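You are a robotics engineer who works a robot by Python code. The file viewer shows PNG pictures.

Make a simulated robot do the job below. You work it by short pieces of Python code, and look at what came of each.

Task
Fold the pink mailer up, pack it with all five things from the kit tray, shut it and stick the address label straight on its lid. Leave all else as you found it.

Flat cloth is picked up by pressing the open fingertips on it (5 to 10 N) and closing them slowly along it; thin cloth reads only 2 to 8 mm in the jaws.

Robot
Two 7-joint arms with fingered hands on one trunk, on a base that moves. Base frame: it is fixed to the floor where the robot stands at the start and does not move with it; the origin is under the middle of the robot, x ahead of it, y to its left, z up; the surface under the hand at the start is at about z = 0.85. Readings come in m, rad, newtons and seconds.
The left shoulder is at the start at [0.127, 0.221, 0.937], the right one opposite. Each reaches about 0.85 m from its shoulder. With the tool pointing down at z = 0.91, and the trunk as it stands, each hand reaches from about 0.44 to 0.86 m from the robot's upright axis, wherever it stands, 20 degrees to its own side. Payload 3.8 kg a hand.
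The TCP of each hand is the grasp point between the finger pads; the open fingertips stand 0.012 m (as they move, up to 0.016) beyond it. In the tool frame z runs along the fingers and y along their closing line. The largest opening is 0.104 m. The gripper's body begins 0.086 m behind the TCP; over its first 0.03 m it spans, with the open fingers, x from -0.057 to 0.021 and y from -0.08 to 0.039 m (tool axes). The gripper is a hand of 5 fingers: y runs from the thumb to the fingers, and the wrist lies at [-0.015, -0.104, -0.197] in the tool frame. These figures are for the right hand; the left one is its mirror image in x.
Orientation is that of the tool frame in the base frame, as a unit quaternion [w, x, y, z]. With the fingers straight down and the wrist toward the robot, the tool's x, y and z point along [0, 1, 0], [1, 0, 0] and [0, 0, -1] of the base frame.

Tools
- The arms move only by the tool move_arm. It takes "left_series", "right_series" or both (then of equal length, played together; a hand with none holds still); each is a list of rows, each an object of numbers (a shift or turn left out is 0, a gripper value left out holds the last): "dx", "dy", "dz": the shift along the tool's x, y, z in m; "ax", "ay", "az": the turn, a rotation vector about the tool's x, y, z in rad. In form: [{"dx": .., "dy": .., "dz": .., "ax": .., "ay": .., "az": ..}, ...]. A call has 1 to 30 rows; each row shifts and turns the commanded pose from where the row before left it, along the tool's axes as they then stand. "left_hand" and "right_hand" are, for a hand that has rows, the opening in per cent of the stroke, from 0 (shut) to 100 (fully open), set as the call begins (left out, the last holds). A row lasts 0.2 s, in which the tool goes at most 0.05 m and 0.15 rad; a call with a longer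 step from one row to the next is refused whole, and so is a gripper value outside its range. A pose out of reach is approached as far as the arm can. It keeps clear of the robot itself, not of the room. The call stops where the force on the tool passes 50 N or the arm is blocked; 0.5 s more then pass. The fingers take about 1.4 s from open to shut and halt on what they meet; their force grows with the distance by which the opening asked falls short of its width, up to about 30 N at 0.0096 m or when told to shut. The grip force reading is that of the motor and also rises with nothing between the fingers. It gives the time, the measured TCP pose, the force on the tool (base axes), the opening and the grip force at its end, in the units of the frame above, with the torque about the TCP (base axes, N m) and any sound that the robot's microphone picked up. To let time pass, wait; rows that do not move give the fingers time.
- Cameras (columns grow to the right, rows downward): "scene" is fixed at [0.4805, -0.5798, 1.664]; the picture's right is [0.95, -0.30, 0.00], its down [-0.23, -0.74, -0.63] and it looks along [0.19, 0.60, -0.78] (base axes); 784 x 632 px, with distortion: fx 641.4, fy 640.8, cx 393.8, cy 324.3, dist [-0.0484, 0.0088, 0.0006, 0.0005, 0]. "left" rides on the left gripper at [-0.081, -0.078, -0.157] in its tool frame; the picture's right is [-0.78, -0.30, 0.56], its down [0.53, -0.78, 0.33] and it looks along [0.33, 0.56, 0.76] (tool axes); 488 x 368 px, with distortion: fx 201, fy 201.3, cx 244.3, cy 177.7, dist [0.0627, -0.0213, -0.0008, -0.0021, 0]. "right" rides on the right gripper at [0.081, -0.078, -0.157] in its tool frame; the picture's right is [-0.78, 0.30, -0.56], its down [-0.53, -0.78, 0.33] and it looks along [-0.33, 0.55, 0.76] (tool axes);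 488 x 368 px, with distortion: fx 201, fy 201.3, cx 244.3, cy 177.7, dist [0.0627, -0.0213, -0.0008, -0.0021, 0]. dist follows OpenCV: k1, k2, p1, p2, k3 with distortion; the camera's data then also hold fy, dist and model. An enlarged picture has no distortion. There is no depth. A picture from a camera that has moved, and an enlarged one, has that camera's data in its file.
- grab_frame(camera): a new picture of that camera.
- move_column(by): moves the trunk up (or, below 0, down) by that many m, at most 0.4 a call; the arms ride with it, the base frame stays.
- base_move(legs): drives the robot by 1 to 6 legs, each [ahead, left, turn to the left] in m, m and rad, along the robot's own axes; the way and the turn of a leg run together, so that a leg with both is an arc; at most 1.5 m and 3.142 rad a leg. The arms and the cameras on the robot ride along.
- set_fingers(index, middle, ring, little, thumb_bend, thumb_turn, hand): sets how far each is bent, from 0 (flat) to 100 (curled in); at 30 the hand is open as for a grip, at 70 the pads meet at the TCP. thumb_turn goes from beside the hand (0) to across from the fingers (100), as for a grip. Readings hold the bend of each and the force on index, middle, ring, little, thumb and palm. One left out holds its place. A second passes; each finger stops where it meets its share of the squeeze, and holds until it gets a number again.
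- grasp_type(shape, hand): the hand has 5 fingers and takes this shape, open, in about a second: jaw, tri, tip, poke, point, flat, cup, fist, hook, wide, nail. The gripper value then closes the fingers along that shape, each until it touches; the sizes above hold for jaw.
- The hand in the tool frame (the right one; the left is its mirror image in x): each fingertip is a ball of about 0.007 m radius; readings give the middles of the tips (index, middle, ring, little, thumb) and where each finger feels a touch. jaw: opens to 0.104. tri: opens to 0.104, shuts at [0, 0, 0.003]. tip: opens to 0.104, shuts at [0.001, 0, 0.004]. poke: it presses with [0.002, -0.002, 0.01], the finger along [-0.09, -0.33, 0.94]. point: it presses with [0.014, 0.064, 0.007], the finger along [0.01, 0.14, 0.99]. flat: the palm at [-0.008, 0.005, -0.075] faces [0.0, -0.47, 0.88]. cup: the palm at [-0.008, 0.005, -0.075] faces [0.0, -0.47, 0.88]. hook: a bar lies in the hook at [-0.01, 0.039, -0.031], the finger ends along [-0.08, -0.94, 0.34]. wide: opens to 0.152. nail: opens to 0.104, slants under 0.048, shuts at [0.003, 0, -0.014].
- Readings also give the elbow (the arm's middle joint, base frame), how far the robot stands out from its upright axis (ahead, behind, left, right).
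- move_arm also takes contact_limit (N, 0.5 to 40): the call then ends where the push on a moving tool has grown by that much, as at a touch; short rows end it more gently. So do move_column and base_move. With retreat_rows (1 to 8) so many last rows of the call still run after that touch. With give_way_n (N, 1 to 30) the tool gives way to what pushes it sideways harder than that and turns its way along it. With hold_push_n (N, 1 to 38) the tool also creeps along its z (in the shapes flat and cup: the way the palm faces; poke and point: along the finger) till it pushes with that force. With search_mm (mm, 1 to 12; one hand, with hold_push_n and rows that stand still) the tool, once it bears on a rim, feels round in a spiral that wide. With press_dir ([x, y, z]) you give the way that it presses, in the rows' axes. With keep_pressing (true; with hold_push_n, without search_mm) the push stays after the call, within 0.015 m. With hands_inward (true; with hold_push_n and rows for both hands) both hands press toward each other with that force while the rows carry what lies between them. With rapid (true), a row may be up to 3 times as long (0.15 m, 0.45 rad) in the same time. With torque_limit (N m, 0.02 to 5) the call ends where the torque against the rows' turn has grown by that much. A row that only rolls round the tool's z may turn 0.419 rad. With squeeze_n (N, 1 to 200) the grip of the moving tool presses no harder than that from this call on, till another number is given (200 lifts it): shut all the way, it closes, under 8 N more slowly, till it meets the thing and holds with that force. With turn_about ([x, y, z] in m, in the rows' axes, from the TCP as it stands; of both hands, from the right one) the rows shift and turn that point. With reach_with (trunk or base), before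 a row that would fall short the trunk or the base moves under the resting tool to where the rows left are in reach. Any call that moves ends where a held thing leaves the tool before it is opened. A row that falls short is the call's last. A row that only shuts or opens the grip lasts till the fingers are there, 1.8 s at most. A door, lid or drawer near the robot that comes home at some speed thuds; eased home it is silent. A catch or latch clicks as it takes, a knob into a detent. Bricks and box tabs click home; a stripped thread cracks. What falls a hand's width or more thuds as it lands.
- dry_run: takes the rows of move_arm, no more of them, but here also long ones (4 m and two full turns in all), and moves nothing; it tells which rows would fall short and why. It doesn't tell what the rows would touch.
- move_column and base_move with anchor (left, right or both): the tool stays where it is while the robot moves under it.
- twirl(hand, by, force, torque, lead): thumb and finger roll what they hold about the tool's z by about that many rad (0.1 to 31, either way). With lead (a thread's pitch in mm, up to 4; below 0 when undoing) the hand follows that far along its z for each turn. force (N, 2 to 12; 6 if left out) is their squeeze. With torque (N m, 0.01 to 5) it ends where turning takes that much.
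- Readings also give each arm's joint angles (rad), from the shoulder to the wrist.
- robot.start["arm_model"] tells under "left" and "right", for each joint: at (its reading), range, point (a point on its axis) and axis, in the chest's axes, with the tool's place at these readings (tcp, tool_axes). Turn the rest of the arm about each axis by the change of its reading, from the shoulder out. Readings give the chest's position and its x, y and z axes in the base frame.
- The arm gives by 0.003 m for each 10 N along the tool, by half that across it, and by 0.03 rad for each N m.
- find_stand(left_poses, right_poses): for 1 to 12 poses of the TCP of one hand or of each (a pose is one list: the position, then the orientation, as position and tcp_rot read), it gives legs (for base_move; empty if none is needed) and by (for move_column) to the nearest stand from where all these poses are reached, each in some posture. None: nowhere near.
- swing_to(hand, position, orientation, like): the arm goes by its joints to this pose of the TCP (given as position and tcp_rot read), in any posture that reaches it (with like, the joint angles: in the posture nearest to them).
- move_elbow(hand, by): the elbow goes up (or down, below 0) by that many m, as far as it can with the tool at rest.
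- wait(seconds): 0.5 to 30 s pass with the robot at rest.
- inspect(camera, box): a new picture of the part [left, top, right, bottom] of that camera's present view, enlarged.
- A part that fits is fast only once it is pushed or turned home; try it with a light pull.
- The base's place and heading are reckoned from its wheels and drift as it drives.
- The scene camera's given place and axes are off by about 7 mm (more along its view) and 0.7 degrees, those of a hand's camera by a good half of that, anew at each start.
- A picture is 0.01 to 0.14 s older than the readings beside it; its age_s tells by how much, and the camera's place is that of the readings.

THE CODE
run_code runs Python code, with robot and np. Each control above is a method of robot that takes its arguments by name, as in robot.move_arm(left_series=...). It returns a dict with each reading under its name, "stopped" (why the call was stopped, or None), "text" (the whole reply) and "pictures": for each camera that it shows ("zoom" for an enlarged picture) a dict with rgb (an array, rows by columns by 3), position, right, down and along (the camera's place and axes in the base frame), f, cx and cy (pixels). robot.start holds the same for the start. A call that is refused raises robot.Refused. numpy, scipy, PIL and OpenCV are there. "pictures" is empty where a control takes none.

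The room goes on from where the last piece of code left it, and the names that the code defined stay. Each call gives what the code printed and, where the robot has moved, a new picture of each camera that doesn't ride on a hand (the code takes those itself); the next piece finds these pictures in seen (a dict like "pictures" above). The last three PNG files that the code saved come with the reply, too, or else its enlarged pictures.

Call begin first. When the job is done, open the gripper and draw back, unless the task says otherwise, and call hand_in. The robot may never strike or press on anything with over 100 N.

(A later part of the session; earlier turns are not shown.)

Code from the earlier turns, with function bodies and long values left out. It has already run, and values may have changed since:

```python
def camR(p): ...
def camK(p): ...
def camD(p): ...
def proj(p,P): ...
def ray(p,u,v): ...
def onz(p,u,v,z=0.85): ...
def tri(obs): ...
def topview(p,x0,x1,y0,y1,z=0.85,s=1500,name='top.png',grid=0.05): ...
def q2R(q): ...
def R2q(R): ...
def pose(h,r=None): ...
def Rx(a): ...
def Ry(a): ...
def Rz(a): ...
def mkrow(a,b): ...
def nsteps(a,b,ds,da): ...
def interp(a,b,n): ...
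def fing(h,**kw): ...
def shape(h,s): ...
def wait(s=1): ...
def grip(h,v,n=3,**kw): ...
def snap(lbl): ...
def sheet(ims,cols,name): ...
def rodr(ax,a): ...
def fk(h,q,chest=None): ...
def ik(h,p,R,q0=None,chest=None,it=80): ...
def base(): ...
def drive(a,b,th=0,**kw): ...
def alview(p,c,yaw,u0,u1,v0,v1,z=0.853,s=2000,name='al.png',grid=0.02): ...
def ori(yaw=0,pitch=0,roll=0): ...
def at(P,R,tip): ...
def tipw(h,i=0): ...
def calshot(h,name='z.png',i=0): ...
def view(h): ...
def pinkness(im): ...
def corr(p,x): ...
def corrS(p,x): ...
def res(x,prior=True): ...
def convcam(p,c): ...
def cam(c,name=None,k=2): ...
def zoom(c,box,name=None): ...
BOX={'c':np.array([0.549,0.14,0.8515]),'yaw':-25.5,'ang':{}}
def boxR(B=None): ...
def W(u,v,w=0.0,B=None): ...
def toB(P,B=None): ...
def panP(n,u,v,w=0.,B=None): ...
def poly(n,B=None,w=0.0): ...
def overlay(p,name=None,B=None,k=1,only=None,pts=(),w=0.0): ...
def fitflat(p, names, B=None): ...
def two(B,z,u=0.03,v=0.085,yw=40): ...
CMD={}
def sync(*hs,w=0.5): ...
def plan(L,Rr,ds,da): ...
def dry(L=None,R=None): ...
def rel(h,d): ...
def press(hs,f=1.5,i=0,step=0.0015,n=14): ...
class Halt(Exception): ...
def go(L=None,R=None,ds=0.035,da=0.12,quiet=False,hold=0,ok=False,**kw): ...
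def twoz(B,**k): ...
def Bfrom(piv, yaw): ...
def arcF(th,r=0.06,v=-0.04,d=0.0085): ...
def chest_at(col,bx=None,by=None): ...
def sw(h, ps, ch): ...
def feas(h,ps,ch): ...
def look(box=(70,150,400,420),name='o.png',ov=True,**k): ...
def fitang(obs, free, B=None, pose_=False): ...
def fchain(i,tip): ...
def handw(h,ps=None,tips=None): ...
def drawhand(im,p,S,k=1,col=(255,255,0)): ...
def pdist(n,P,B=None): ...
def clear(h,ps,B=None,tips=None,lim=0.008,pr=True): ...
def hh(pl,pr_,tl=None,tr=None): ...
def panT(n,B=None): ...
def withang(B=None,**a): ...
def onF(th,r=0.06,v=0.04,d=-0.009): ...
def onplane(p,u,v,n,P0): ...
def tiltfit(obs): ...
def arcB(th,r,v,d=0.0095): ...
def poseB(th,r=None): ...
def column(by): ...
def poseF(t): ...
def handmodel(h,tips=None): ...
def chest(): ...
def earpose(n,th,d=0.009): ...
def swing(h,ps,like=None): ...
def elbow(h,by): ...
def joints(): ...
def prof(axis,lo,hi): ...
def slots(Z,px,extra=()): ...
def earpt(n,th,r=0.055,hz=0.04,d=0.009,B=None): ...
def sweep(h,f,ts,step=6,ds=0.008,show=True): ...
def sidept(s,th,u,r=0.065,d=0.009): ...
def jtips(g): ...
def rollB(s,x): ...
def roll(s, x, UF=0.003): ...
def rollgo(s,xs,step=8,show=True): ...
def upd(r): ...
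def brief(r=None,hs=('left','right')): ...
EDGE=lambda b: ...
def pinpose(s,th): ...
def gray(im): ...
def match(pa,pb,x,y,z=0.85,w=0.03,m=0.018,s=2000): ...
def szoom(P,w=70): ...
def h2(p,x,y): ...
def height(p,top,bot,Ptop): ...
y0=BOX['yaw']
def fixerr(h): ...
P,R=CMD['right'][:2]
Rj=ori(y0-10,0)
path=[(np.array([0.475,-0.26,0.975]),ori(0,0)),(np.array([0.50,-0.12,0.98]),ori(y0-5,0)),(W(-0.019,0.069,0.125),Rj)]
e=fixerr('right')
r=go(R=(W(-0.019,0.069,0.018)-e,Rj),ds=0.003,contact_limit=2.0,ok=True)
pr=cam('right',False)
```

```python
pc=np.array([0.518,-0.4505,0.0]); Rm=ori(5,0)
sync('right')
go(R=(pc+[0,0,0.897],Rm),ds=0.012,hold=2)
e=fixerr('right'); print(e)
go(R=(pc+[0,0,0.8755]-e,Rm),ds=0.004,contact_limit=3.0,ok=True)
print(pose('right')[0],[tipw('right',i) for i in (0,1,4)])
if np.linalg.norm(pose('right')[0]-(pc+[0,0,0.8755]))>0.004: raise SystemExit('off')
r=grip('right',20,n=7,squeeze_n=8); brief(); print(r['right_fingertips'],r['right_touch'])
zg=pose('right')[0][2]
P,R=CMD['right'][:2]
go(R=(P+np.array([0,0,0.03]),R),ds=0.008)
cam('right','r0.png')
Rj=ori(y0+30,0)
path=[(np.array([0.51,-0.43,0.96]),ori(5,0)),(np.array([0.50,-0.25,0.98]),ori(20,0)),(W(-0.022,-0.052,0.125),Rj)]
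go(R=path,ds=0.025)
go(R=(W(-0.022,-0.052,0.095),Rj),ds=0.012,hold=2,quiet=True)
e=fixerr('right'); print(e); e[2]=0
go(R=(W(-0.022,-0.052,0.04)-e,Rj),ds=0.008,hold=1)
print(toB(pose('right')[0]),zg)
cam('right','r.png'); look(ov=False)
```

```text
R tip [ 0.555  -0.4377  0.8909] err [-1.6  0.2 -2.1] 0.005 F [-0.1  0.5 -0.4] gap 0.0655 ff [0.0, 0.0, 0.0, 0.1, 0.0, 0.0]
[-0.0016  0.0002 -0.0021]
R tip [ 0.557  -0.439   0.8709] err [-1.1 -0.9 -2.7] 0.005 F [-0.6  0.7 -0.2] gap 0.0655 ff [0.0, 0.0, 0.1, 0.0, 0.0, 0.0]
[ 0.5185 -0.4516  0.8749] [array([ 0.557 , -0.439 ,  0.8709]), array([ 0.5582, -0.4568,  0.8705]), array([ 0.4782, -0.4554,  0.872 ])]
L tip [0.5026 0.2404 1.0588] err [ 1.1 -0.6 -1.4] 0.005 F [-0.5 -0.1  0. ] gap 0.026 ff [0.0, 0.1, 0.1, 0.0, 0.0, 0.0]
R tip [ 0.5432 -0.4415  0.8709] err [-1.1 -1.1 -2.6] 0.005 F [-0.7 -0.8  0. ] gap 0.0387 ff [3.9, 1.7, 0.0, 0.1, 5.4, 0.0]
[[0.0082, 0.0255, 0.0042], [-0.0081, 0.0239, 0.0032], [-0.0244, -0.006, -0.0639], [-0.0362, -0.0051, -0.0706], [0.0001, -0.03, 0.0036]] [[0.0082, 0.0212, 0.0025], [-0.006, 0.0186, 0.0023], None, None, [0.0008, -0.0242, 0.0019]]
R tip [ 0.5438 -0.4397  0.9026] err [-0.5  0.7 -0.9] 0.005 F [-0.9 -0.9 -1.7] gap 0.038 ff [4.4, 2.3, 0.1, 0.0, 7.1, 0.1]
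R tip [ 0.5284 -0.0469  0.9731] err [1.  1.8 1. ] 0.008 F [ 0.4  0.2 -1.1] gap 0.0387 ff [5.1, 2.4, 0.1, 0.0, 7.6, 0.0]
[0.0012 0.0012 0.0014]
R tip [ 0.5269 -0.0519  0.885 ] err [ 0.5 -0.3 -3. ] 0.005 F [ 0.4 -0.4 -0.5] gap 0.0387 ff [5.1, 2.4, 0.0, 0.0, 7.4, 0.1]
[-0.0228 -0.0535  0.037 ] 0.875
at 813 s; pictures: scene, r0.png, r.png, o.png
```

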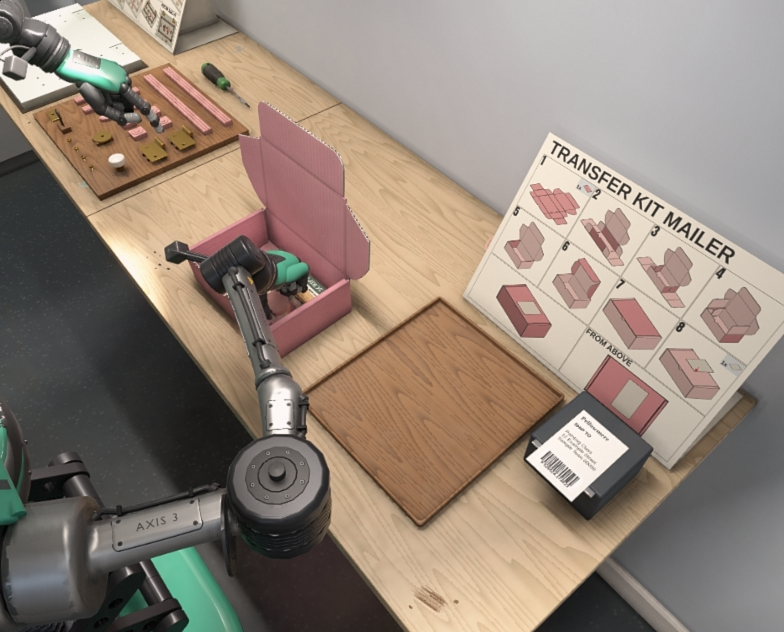

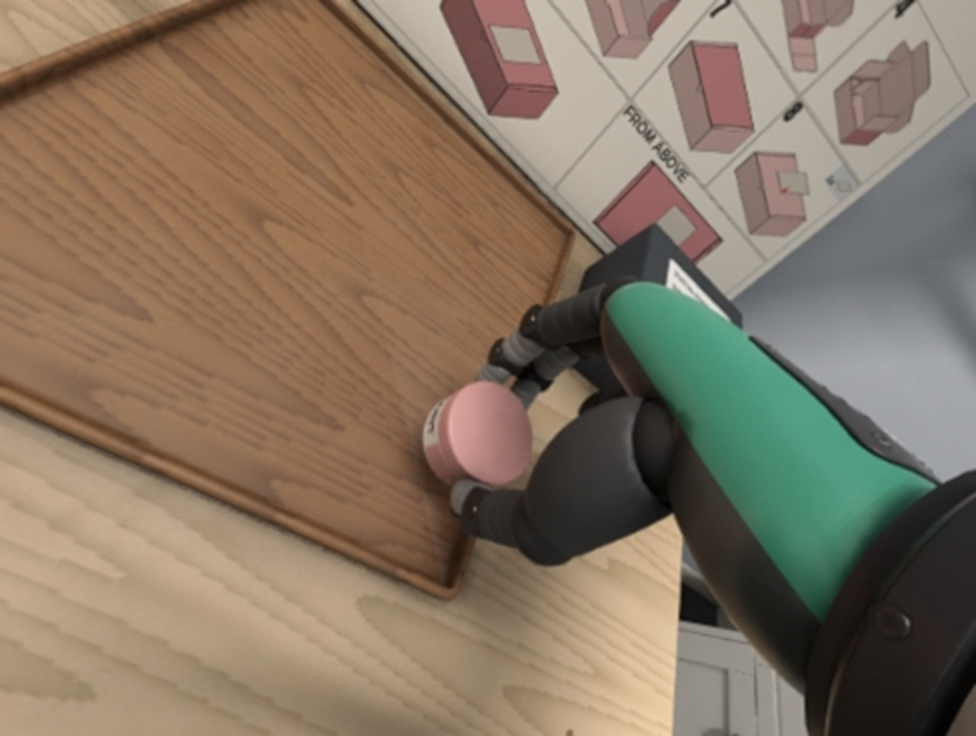

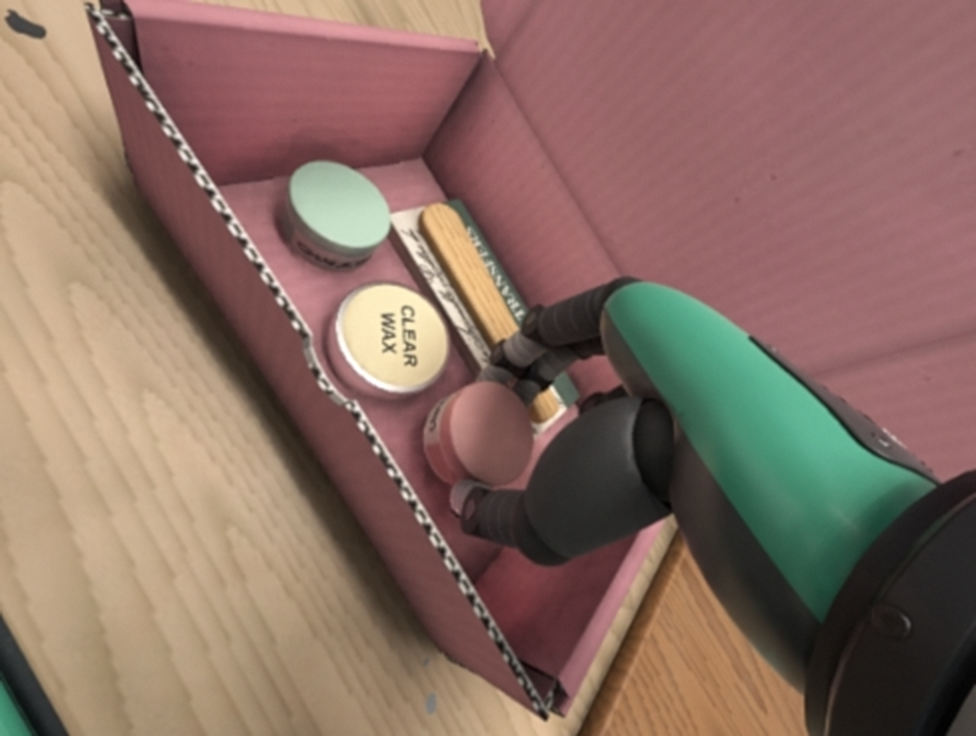

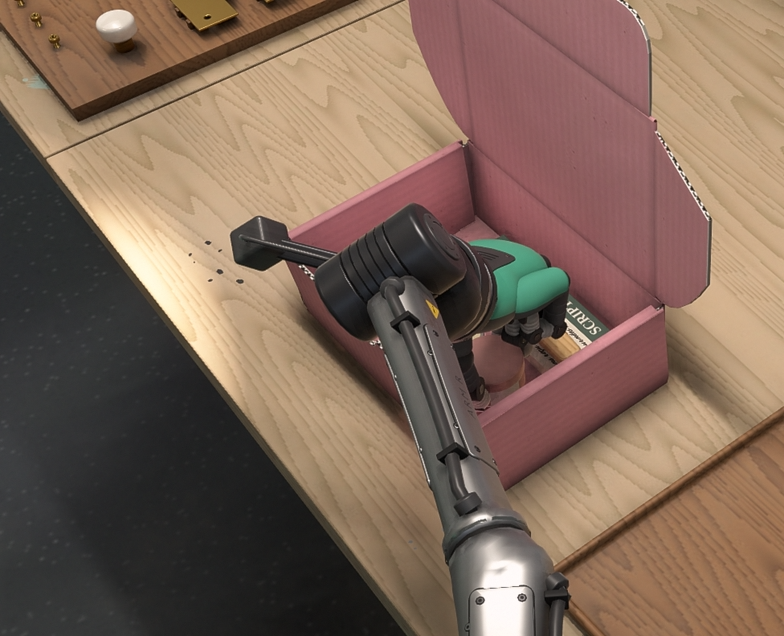

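```python
e=fixerr('right')
r=go(R=(W(-0.022,-0.052,0.0195)-e,Rj),ds=0.003,contact_limit=3.0,ok=True)
w_=toB(pose('right')[0]); print(w_, r['right_finger forces'])
if w_[2]>0.023:
    r=go(R=(pose('right')[0]-[0,0,w_[2]-0.0205],Rj),ds=0.002,contact_limit=3.0,ok=True); print(toB(pose('right')[0]))
grip('right',50,n=3,squeeze_n=200); brief()
e[2]=0
go(R=[(W(-0.022,-0.052,0.045)-e,Rj),(W(-0.016,-0.045,0.075)-e,Rj),(W(-0.016,-0.04,0.125)-e,Rj)],ds=0.012)
go(R=(np.array([0.46,-0.13,1.0]),ori(10,0)))
pr=cam('right','r.png')
topview(pr,0.43,0.63,-0.15,0.12,z=0.872,s=2800,name='top.png'); look()
```

```text
R tip [ 0.5266 -0.0494  0.8685] err [-0.5  0.7 -2. ] 0.005 F [-0.3 -0.2 -0.8] gap 0.0387 ff [5.1, 2.5, 0.0, 0.0, 7.4, 0.0]
[-0.0229 -0.0509  0.0205] [5.1, 2.5, 0.0, 0.0, 7.4, 0.0]
L tip [0.5024 0.2404 1.0589] err [ 0.9 -0.6 -1.3] 0.005 F [-0.8  0.6  0.9] gap 0.026 ff [0.0, 0.0, 0.0, 0.0, 0.0, 0.0]
R tip [ 0.5335 -0.0434  0.8706] err [0.3 0.4 0.3] 0.003 F [-2.  -0.4  2. ] gap 0.0513 ff [0.0, 2.4, 0.1, 0.1, 0.1, 0.0]
R tip [ 0.537  -0.0315  0.9722] err [-1.6 -0.  -0.5] 0.003 F [-0.3 -0.3  0.7] gap 0.0519 ff [0.1, 0.0, 0.0, 0.1, 0.1, 0.0]
R tip [ 0.4911 -0.1164  0.996 ] err [-0.3 -1.2 -0.4] 0.009 F [0.5 0.  0. ] gap 0.0519 ff [0.0, 0.1, 0.1, 0.1, 0.0, 0.0]
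at 820 s; pictures: scene, r.png, top.png, o.png
```

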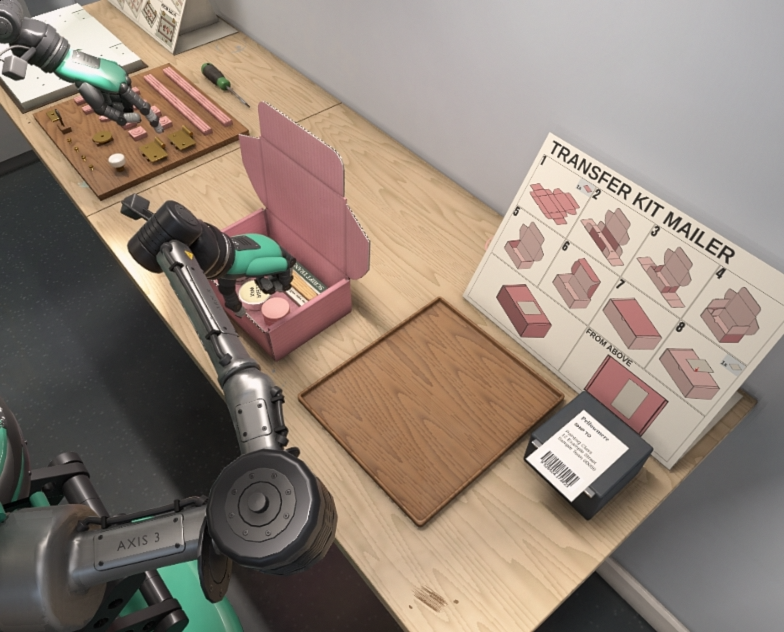

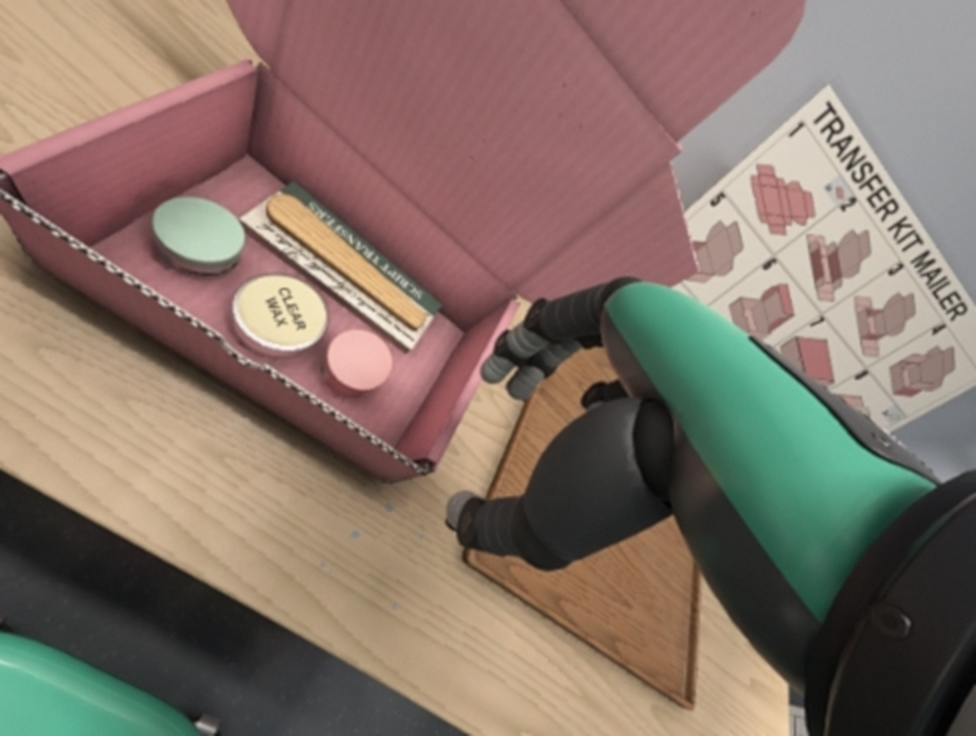

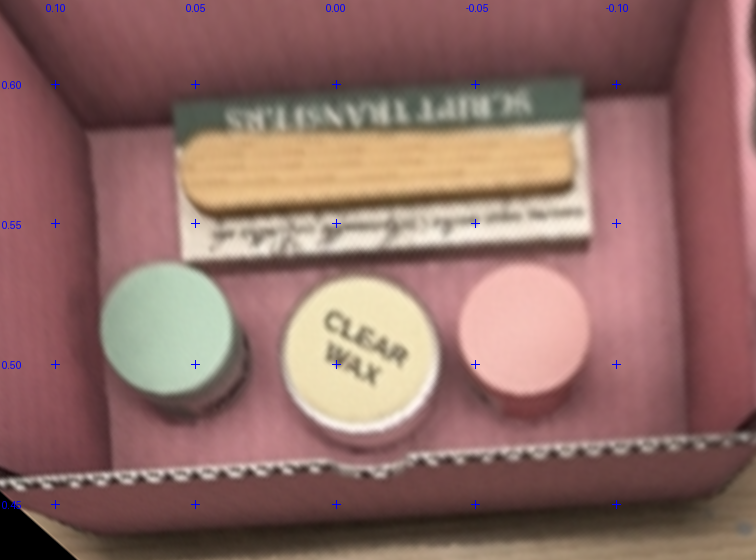

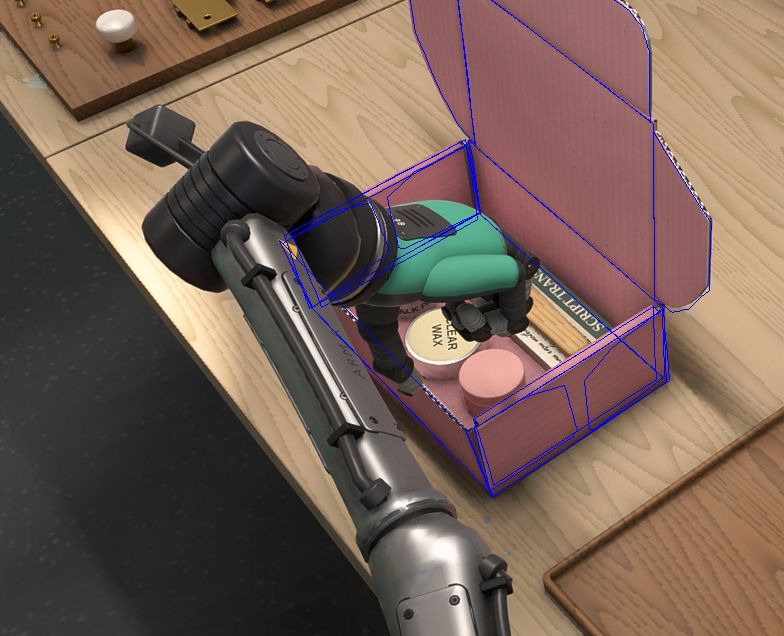

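```python
go(R=(np.array([0.47,-0.28,1.02]),ori(30,0)),quiet=True,squeeze_n=200)
shape('right','point'); r=fing('right',thumb_bend=100,thumb_turn=100); r=wait(0.6)
tpR=np.array(r['right_fingertips']); tpL=np.array(r['left_fingertips']); print(tpR,tpL)
def sb(t): return float(np.interp(t,[0,20,52,90,110,135],[0,18,26,35,39,42]))
def flapB(side,t,k=0.5):
    phi=k*0.665*1.2*sb(t)*np.cos(np.radians(t))
    B=withang(**{'f'+side:t,'lid':-2+phi}); return B
def flap_pose(side,t,s=0.06,d=0.049,off=0.0,k=0.5,pitch=40):
    sg=1 if side=='L' else -1; h='left' if side=='L' else 'right'
    B=flapB(side,t,k)
    P=panP('f'+side,0.1512+s,sg*(0.1068+d),-0.0085-off,B)
    yaw=BOX['yaw']-sg*np.interp(t,[0,40,90,135],[105,100,75,50])
    return at(P,ori(yaw,pitch),(tpR if h=='right' else tpL)[0])
for t in (8,30,60,90,110,130):
    ps=flap_pose('R',t); print(t,ps[0].round(3),end=' '); clear('right',ps,B=flapB('R',t),tips=tpR,lim=0.02)
hold_L=at(W(-0.015,0.1147,0.084),ori(y0-45,10),tpL[0]); clear('left',hold_L,tips=tpL,lim=0.03)
print([hh(hold_L,flap_pose('R',t)) for t in (90,130)])
pre=[(np.array([0.58,-0.33,1.02]),ori(75,20)),flap_pose('R',8,d=0.11,off=0.02),flap_pose('R',8,off=0.015)]
print(dry(None,pre+[flap_pose('R',t) for t in (8,30,60,90,110,130)])['text'])
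print(dry([at(W(-0.015,0.1147,0.12),ori(y0-45,10),tpL[0]),hold_L],None)['text'])
```

```text
[[ 0.0141  0.0616  0.0003]
 [-0.0097 -0.0068 -0.058 ]
 [-0.0249 -0.0105 -0.0607]
 [-0.0373 -0.0083 -0.0643]
 [ 0.011   0.0358 -0.0342]] [[-0.0134  0.0632 -0.0001]
 [ 0.0097 -0.0071 -0.0571]
 [ 0.0246 -0.0096 -0.0615]
 [ 0.037  -0.0102 -0.0651]
 [-0.0156  0.0344 -0.029 ]]
8 [ 0.648 -0.21   0.947] r ['fR:ix3 -0']
30 [ 0.622 -0.21   0.946] r ['fR:ix3 -0']
60 [ 0.593 -0.2    0.946] r ['fR:ix3 -0']
90 [ 0.575 -0.18   0.95 ] r ['fR:ix3 -0']
110 [ 0.57  -0.162  0.954] r ['fR:ix3 0']
130 [ 0.572 -0.143  0.956] r ['fR:ix3 -0']
l ['eFL:ix3 9', 'eBL:ix3 23', 'SL:ix3 1', 'TL:ix3 -0', 'IL:ix3 1']
[(0.227, 'ix2', 'ix3'), (0.201, 'ix2', 'ix3')]
right hand would fall short: row 3, 4, 5, 6 (row 3: the arm is stretched; short by 0.061 m and 0.314 rad; another posture of the arm reaches the last pose; with reach_with the robot looks for a place from which the rows are in reach)
right fingertips at the last pose, as now bent (base frame): [[0.581, 0.129, 0.995], [0.584, 0.036, 0.995], [0.598, 0.028, 0.995], [0.61, 0.025, 0.998], [0.574, 0.088, 1.004]]
right hand would fall short: row 3, 4, 5, 6 (row 3: the arm is stretched; short by 0.061 m and 0.314 rad; another posture of the arm reaches the last pose; with reach_with the robot looks for a place from which the rows are in reach)
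right fingertips at the last pose, as now bent (base frame): [[0.581, 0.129, 0.995], [0.584, 0.036, 0.995], [0.598, 0.028, 0.995], [0.61, 0.025, 0.998], [0.574, 0.088, 1.004]]
every row is in reach
left fingertips at the last pose, as now bent (base frame): [[0.438, 0.278, 0.935], [0.372, 0.328, 0.979], [0.374, 0.343, 0.983], [0.378, 0.355, 0.986], [0.406, 0.289, 0.958]]
every row is in reach
left fingertips at the last pose, as now bent (base frame): [[0.438, 0.278, 0.935], [0.372, 0.328, 0.979], [0.374, 0.343, 0.983], [0.378, 0.355, 0.986], [0.406, 0.289, 0.958]]
at 825 s; pictures: scene
```

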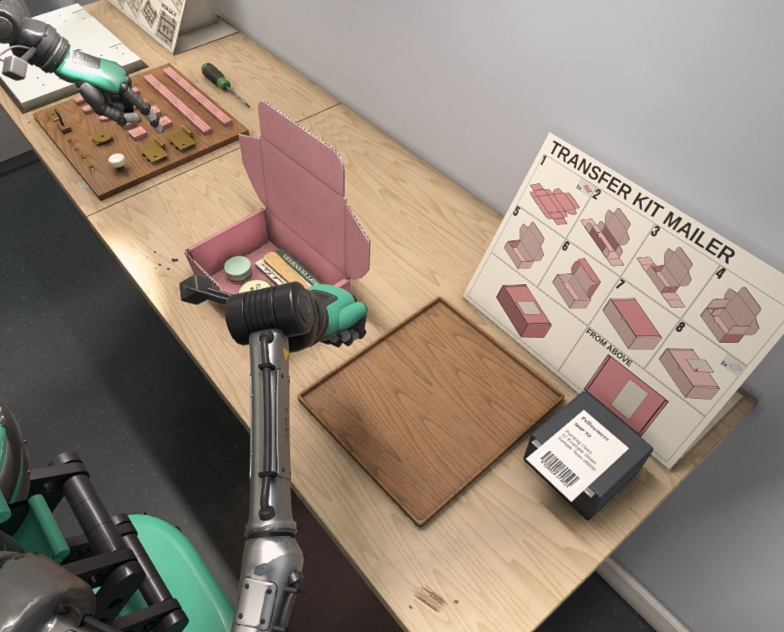

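```python
def flap_pose(side,t,s=0.06,d=0.049,off=0.0,k=0.5,pitch=25):
    sg=1 if side=='L' else -1; h='left' if side=='L' else 'right'
    B=flapB(side,t,k)
    P=panP('f'+side,0.1512+s,sg*(0.1068+d),-0.0085-off,B)
    yaw=BOX['yaw']-sg*np.interp(t,[0,40,90,135],[88,85,70,50])
    return at(P,ori(yaw,pitch),(tpR if h=='right' else tpL)[0])
for t in (8,30,60,90,110,130):
    ps=flap_pose('R',t); print(t,ps[0].round(3),sw('right',[ps],chest()),end=' '); clear('right',ps,B=flapB('R',t),tips=tpR,lim=0.02)
pre=[(np.array([0.58,-0.33,1.02]),ori(65,15)),flap_pose('R',8,d=0.11,off=0.02),flap_pose('R',8,off=0.015)]
print(sw('right',pre,chest()))
dry(None,pre+[flap_pose('R',t) for t in (8,30,60,90,110,130)]);
```

```text
8 [ 0.635 -0.225  0.96 ] [0.6163] r ['fR:ix2 -0']
30 [ 0.61  -0.223  0.959] [0.5864] r ['fR:ix3 -0']
60 [ 0.583 -0.211  0.959] [0.5374] r ['fR:ix3 -0']
90 [ 0.568 -0.188  0.964] [0.4924] r ['fR:ix3 -0']
110 [ 0.564 -0.169  0.967] [0.4613] r ['fR:ix3 0']
130 [ 0.567 -0.15   0.969] [0.44] r ['fR:ix3 -0']
[0.5155 0.6406 0.6313]
right hand would fall short: row 2, 3 (row 2: the arm is stretched; short by 0.012 m and 0.052 rad; another posture of the arm reaches the last pose; with reach_with the robot looks for a place from which the rows are in reach)
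right fingertips at the last pose, as now bent (base frame): [[0.581, 0.129, 0.995], [0.584, 0.039, 1.018], [0.598, 0.032, 1.02], [0.61, 0.029, 1.023], [0.575, 0.091, 1.015]]
at 825 s; pictures: scene
```

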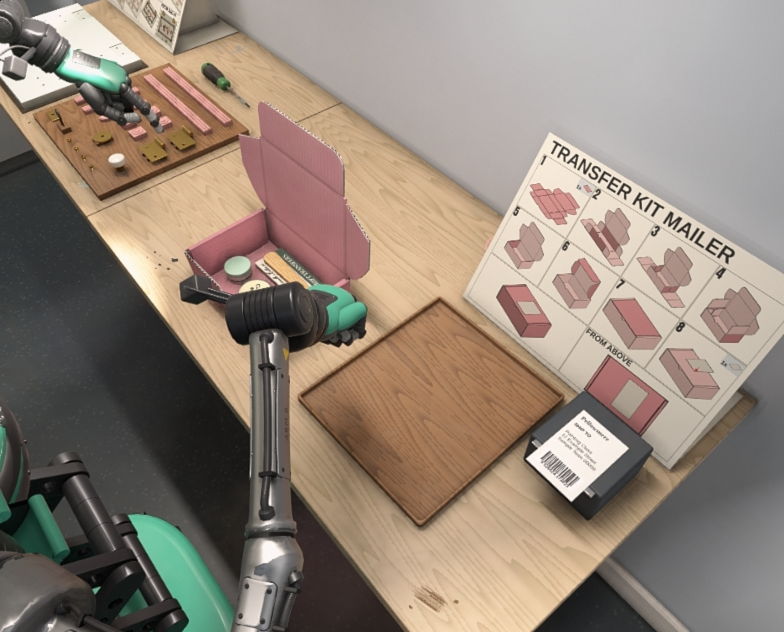

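```python
r=column(-0.08); print(chest()); print(r['stands out'], r['trunk travel left (down, up)'])
print(sw('right',pre,chest()), sw('left',[hold_L],chest()))
dry(None,pre+[flap_pose('R',t) for t in (8,30,60,90,110,130)]); joints()
```

```text
col None [ 0.0317 -0.1148  1.0266] [-0.109, 0.348]
(array([ 0.0322, -0.1148,  1.0265]), array([[ 0.9518, -0.012 ,  0.3064],
       [ 0.0114,  0.9999,  0.0037],
       [-0.3064,  0.    ,  0.9519]]))
Traceback (most recent call last):
  File "code143", line 1, in <module>
    r=column(-0.08); print(chest()); print(r['stands out'], r['trunk travel left (down, up)'])
                                           ~^^^^^^^^^^^^^^
TypeError: 'NoneType' object is not subscriptable
at 827 s; pictures: scene
```

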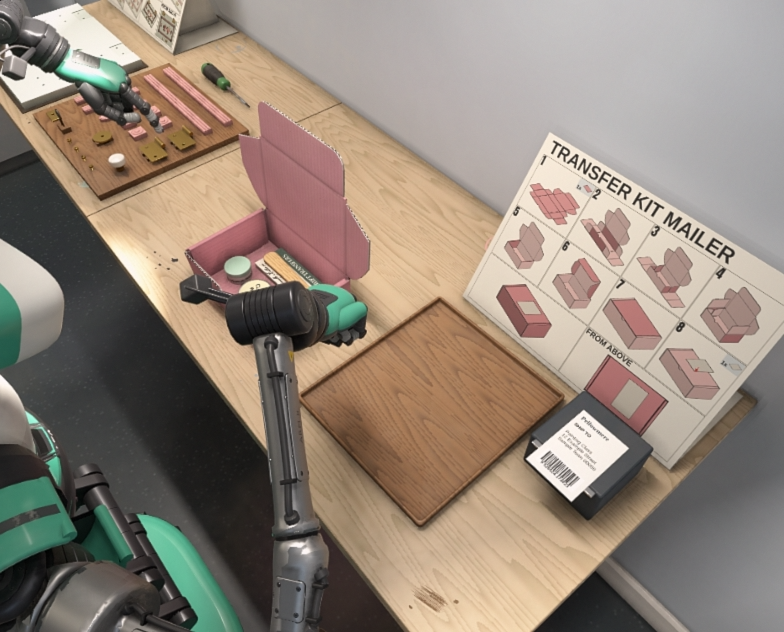

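```python
print(sw('right',pre,chest()), sw('left',[hold_L],chest()))
dry(None,pre+[flap_pose('R',t) for t in (8,30,60,90,110,130)]); joints()
dry([at(W(-0.015,0.1147,0.12),ori(y0-45,10),tpL[0]),hold_L],None)
print(sw('left',[flap_pose('L',0,d=0.11,off=0.02),flap_pose('L',0),flap_pose('L',130)],chest()))
```

```text
[0.5065 0.6127 0.603 ] [0.3546]
every row is in reach
right fingertips at the last pose, as now bent (base frame): [[0.581, 0.129, 0.994], [0.585, 0.039, 1.018], [0.599, 0.032, 1.019], [0.611, 0.028, 1.022], [0.576, 0.091, 1.014]]
left [1.421, 1.236, -0.213, 1.74, 1.588, -1.848, -0.04] [0.1668 0.381  0.9949]
right [2.108, 1.124, -1.178, 2.063, 1.648, -1.464, 0.487] [ 0.2189 -0.5846  1.0594]
every row is in reach
left fingertips at the last pose, as now bent (base frame): [[0.436, 0.279, 0.935], [0.371, 0.329, 0.979], [0.372, 0.344, 0.984], [0.376, 0.356, 0.987], [0.404, 0.29, 0.959]]
[0.6662 0.6225 0.4194]
at 827 s; pictures: scene
```

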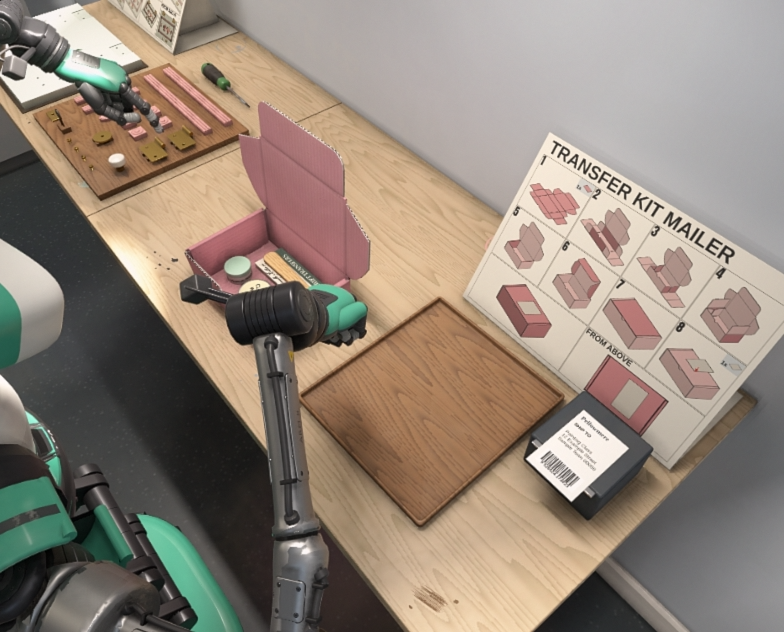

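```python
sync('left','right')
RL=ori(y0-45,10)
go(L=[at(W(-0.015,0.1147,0.13),RL,tpL[0]),at(W(-0.015,0.1147,0.092),RL,tpL[0])],ds=0.02,squeeze_n=200,hold=2)
print(toB(tipw('left',0)))
go(R=pre[:2],hold=1)
joints()
cam('left','l.png'); cam('right','r.png'); look(pts=[tipw('left',0),tipw('right',0)])
```

```text
L tip [0.507  0.0953 0.942 ] err [-2.  -1.5 -1.3] 0.005 F [-0.1 -0.6 -0.6] gap 0.0278 ff [0.0, 0.0, 0.0, 0.0, 0.0, 0.0]
[-0.0169  0.1134  0.0905]
R tip [ 0.6346 -0.2307  0.9814] err [-0.5  0.8 -4.7] 0.007 F [-0.4 -0.1 -0.2] gap 0.0275 ff [0.0, 0.0, 0.1, 0.1, 0.0, 0.0]
left [0.745, 1.307, -0.012, 2.126, 1.682, -1.246, -0.115] [0.1255 0.3904 0.9516]
right [1.857, 0.492, -1.025, 0.578, 2.194, -1.676, -1.328] [ 0.3441 -0.4492  1.0206]
at 833 s; pictures: scene, l.png, r.png, o.png
```

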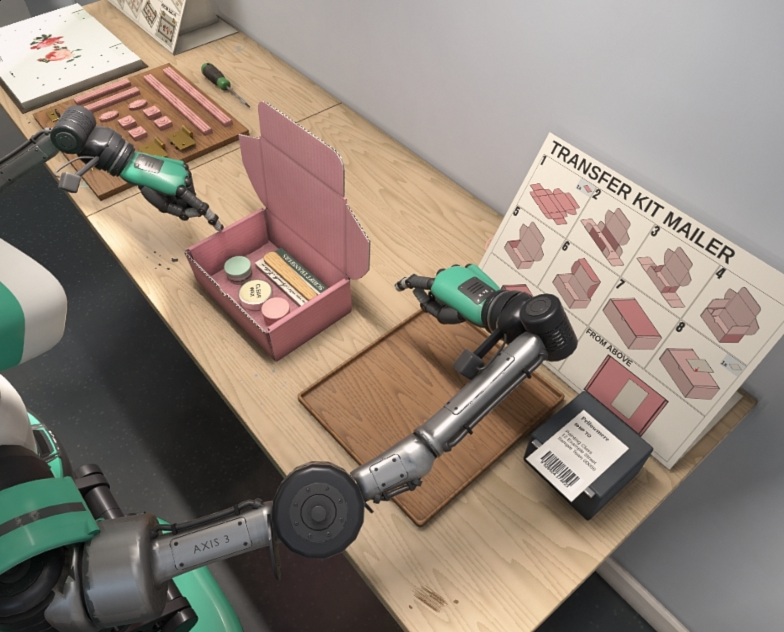

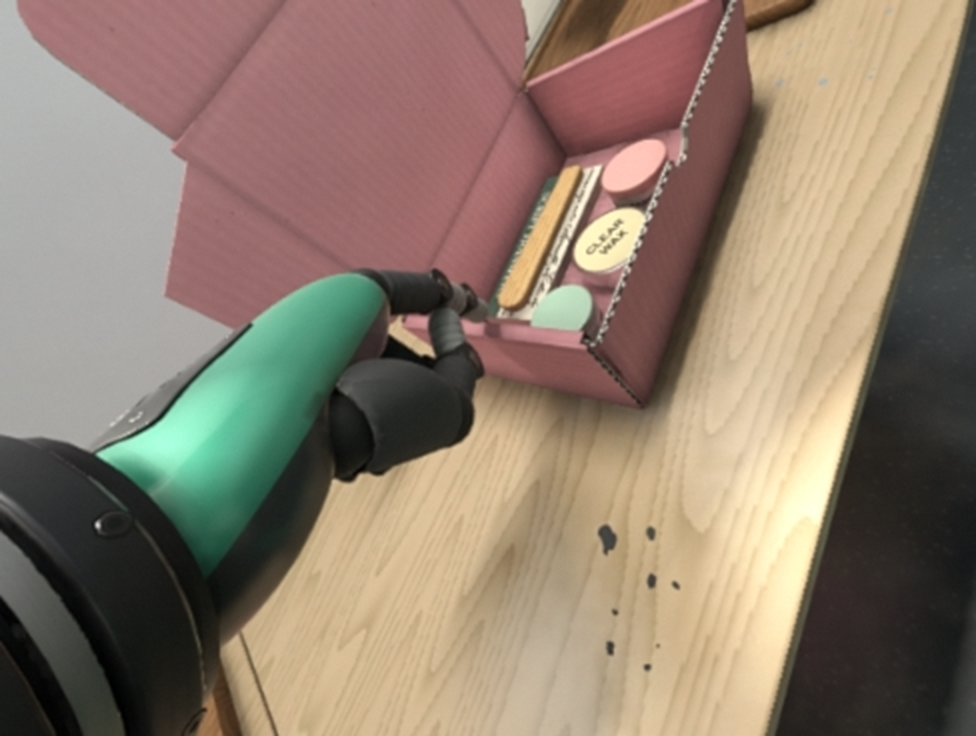

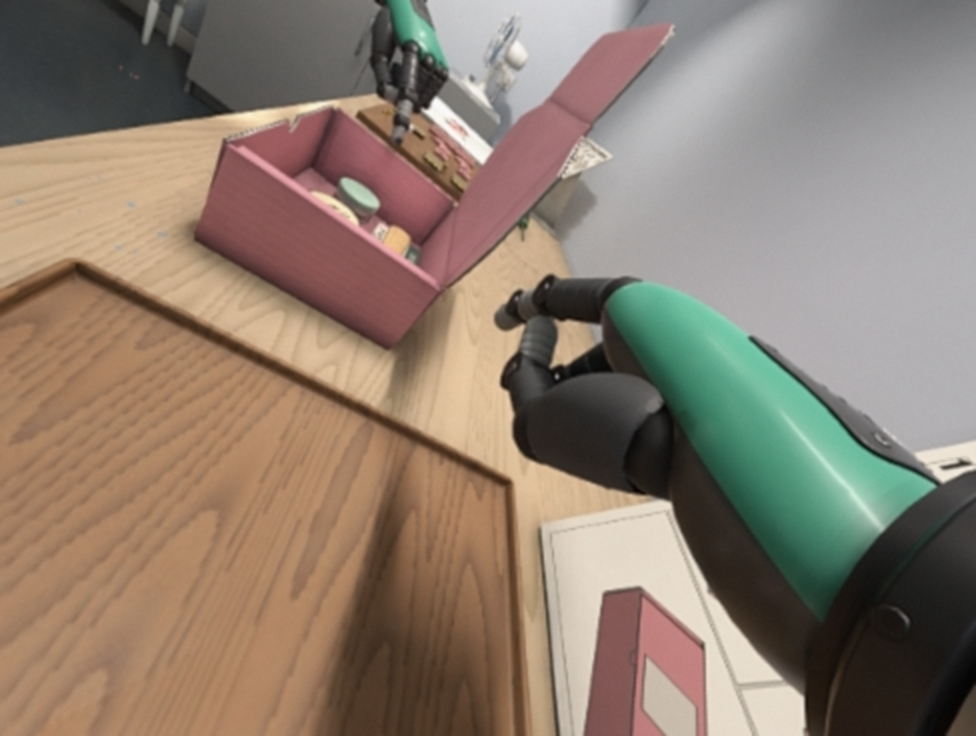

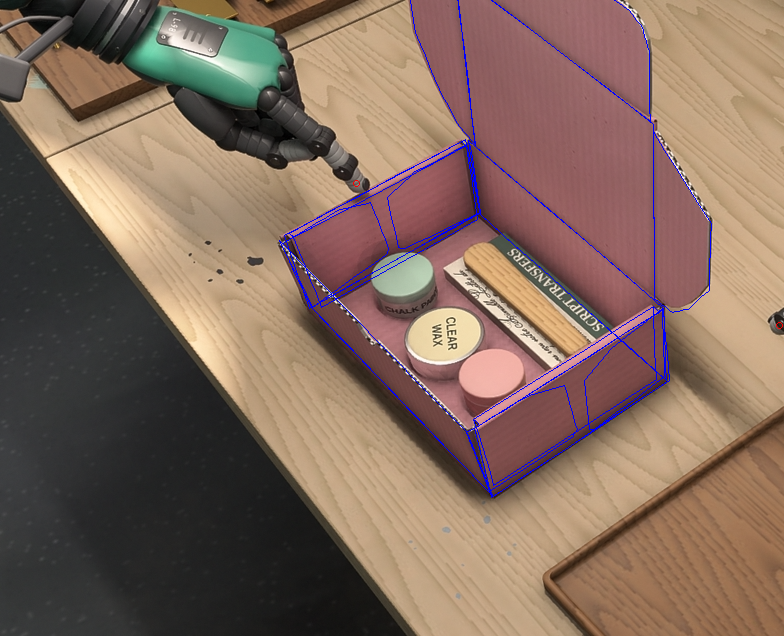

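```python
zl=zoom('left',(170,100,350,235))
overlay(zl,'o.png',only=['SL','TL','IL','F'],pts=[tipw('left',0),W(-0.015,0.1147,0.077)],w=-0.0015)
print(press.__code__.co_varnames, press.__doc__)
```

```text
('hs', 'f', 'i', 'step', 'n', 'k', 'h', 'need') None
at 833 s; pictures: o.png
```

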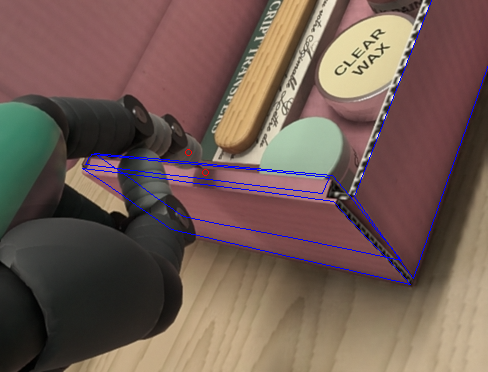

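```python
e=fixerr('left')
go(L=at(W(-0.015,0.1147,0.0845)-e,RL,tpL[0]),ds=0.003,hold=1)
press(['left'],f=13,step=0.0015,n=16); brief()
print(toB(tipw('left',0)))
go(R=[pre[2]],ds=0.015,hold=1)
print(toB(tipw('right',0)), toB(panP('fR',0.2112,-0.1558,-0.0085)))
cam('right','r.png'); look(pts=[tipw('left',0),tipw('right',0)])
```

```text
L tip [0.5092 0.0978 0.9364] err [-1.7 -0.3 -0.4] 0.005 F [-0.   0.2 -0.2] gap 0.0278 ff [0.0, 0.0, 0.0, 0.0, 0.0, 0.0]
L tip [0.5147 0.0945 0.9325] err [-0.4  0.9  8.5] 0.035 F [-2.5  2.5 13.4] gap 0.0301 ff [13.5, 0.0, 0.0, 0.0, 0.0, 0.1]
L tip [0.5147 0.0945 0.9325] err [-0.4  0.9  8.5] 0.035 F [-2.5  2.5 13.4] gap 0.0301 ff [13.5, 0.0, 0.0, 0.0, 0.0, 0.1]
R tip [ 0.6318 -0.2295  0.9834] err [-3.3  2.  -2.6] 0.005 F [-0.2 -0.3  0.4] gap 0.0275 ff [0.1, 0.0, 0.1, 0.0, 0.0, 0.1]
[-0.0092  0.1122  0.081 ]
R tip [ 0.6341 -0.1692  0.9846] err [-1.3  1.1 -1.4] 0.007 F [ 0.1 -0.1  0.1] gap 0.0275 ff [0.0, 0.1, 0.0, 0.0, 0.0, 0.0]
[ 0.0959 -0.1575  0.1331] [ 0.0848 -0.1565  0.1343]
at 843 s; pictures: scene, r.png, o.png
```

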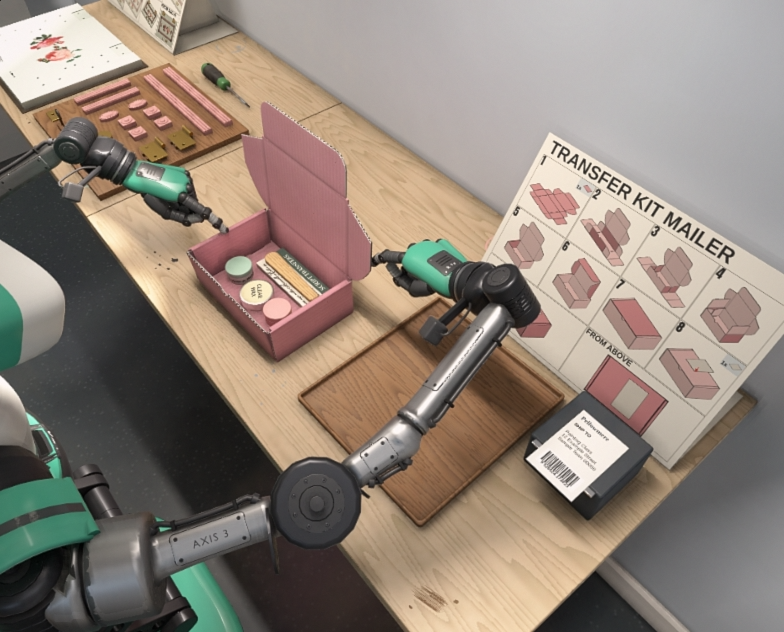

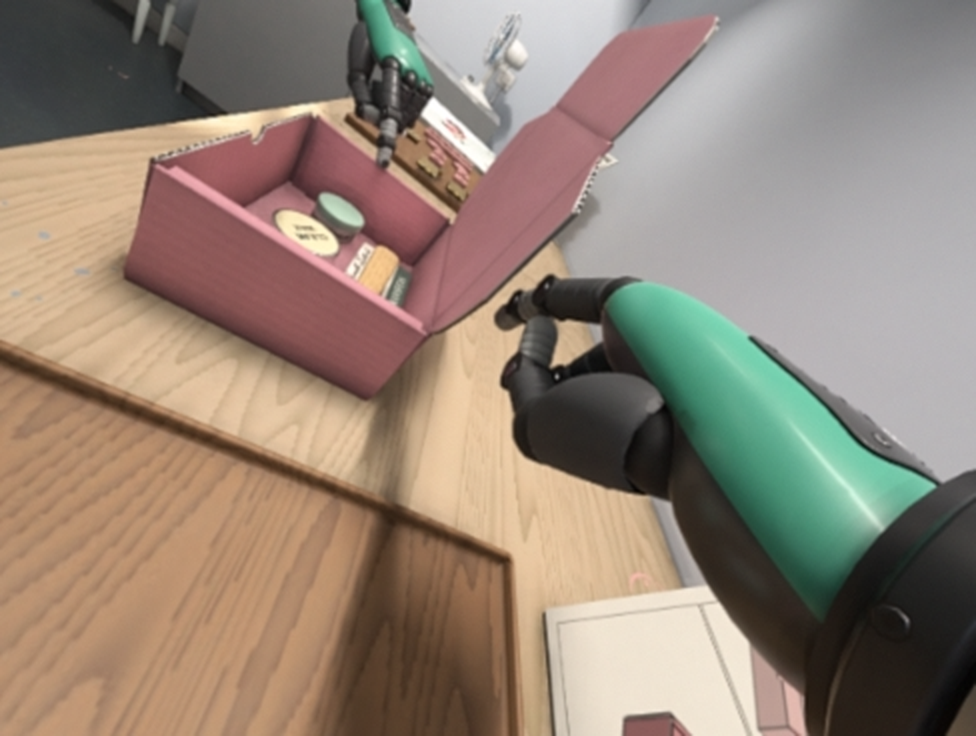

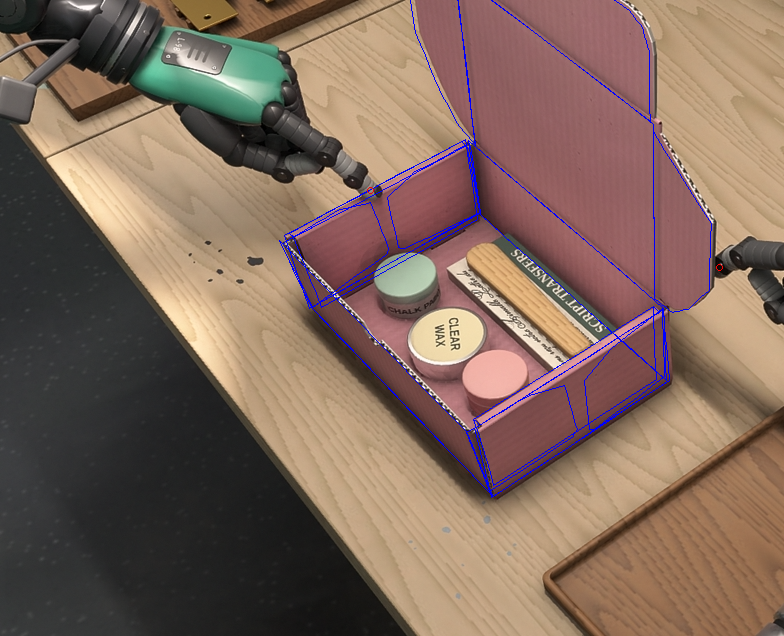

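```python
BOX['c']=BOX['c']+np.array([0.0008,-0.0022,0])
go(R=[flap_pose('R',t) for t in (8,15,25,35,45,60)],ds=0.008,da=0.06,ok=True); brief()
pr=cam('right','r.png'); look(B=flapB('R',60),pts=[tipw('left',0),tipw('right',0)])
```

```text
R tip [ 0.5796 -0.1588  0.9822] err [ 0.7 -1.1 -0.8] 0.004 F [ 1.9 -3.9 -0.5] gap 0.0263 ff [2.9, 0.0, 0.0, 0.1, 0.0, 0.1]
L tip [0.5151 0.0941 0.9324] err [-0.   0.4  8.4] 0.035 F [-1.8  3.  14.4] gap 0.0301 ff [13.6, 0.0, 0.1, 0.1, 0.0, 0.1]
R tip [ 0.5796 -0.1588  0.9822] err [ 0.7 -1.1 -0.8] 0.004 F [ 1.9 -3.9 -0.5] gap 0.0263 ff [2.9, 0.0, 0.0, 0.1, 0.0, 0.1]
at 846 s; pictures: scene, r.png, o.png
```

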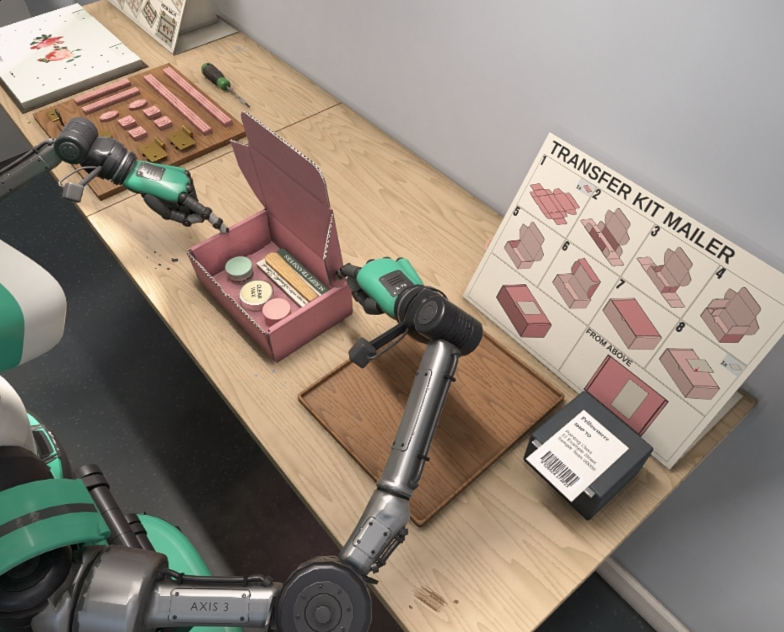

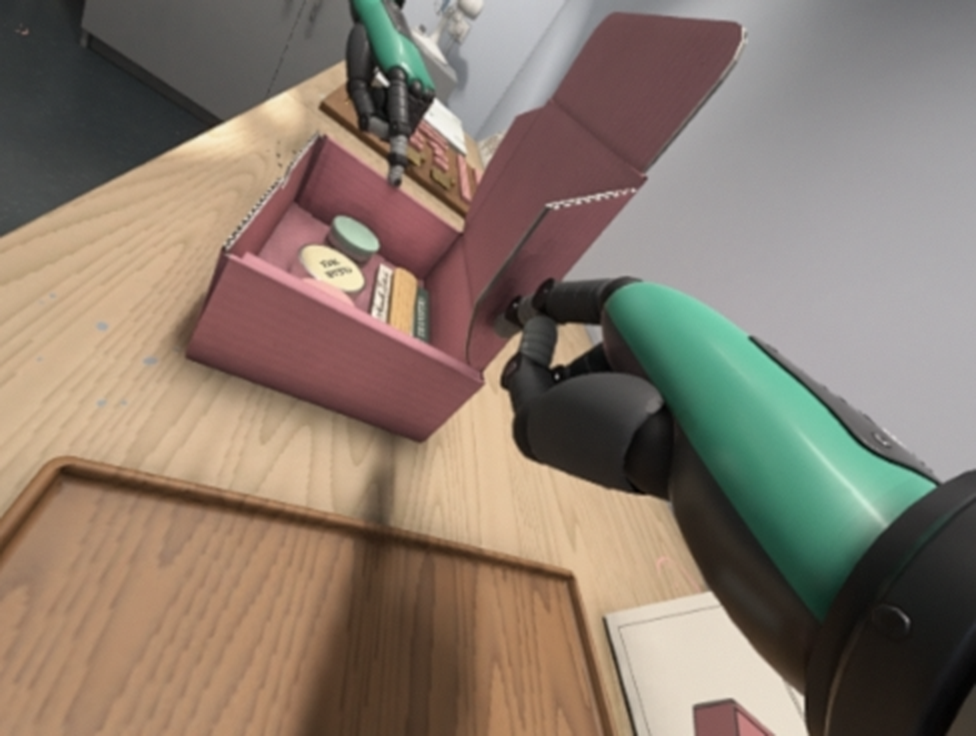

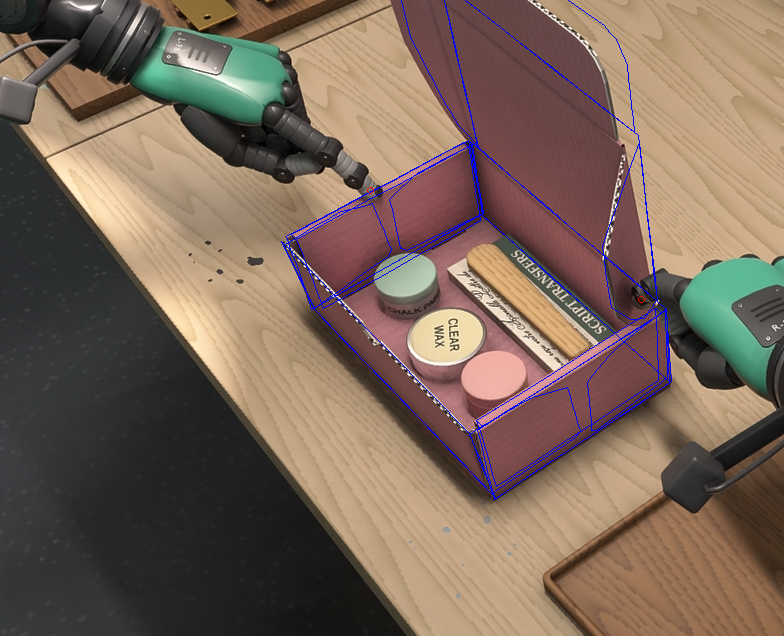

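```python
go(R=[flap_pose('R',t) for t in (70,80,90,100,110)],ds=0.008,da=0.06,ok=True); brief()
pr=cam('right','r.png'); pl=cam('left','l.png'); look(B=flapB('R',110),pts=[tipw('left',0),tipw('right',0)])
```

```text
R tip [ 0.5776 -0.1178  0.9899] err [ 1.1 -0.3 -1.4] 0.004 F [-1.  -2.7 -0.3] gap 0.0267 ff [2.7, 0.1, 0.1, 0.1, 0.1, 0.1]
L tip [0.515  0.0939 0.9324] err [-0.1  0.3  8.4] 0.035 F [-1.8  1.5 12.5] gap 0.0302 ff [12.8, 0.0, 0.1, 0.0, 0.1, 0.0]
R tip [ 0.5776 -0.1178  0.9899] err [ 1.1 -0.3 -1.4] 0.004 F [-1.  -2.7 -0.3] gap 0.0267 ff [2.7, 0.1, 0.1, 0.1, 0.1, 0.1]
at 849 s; pictures: scene, r.png, l.png, o.png
```

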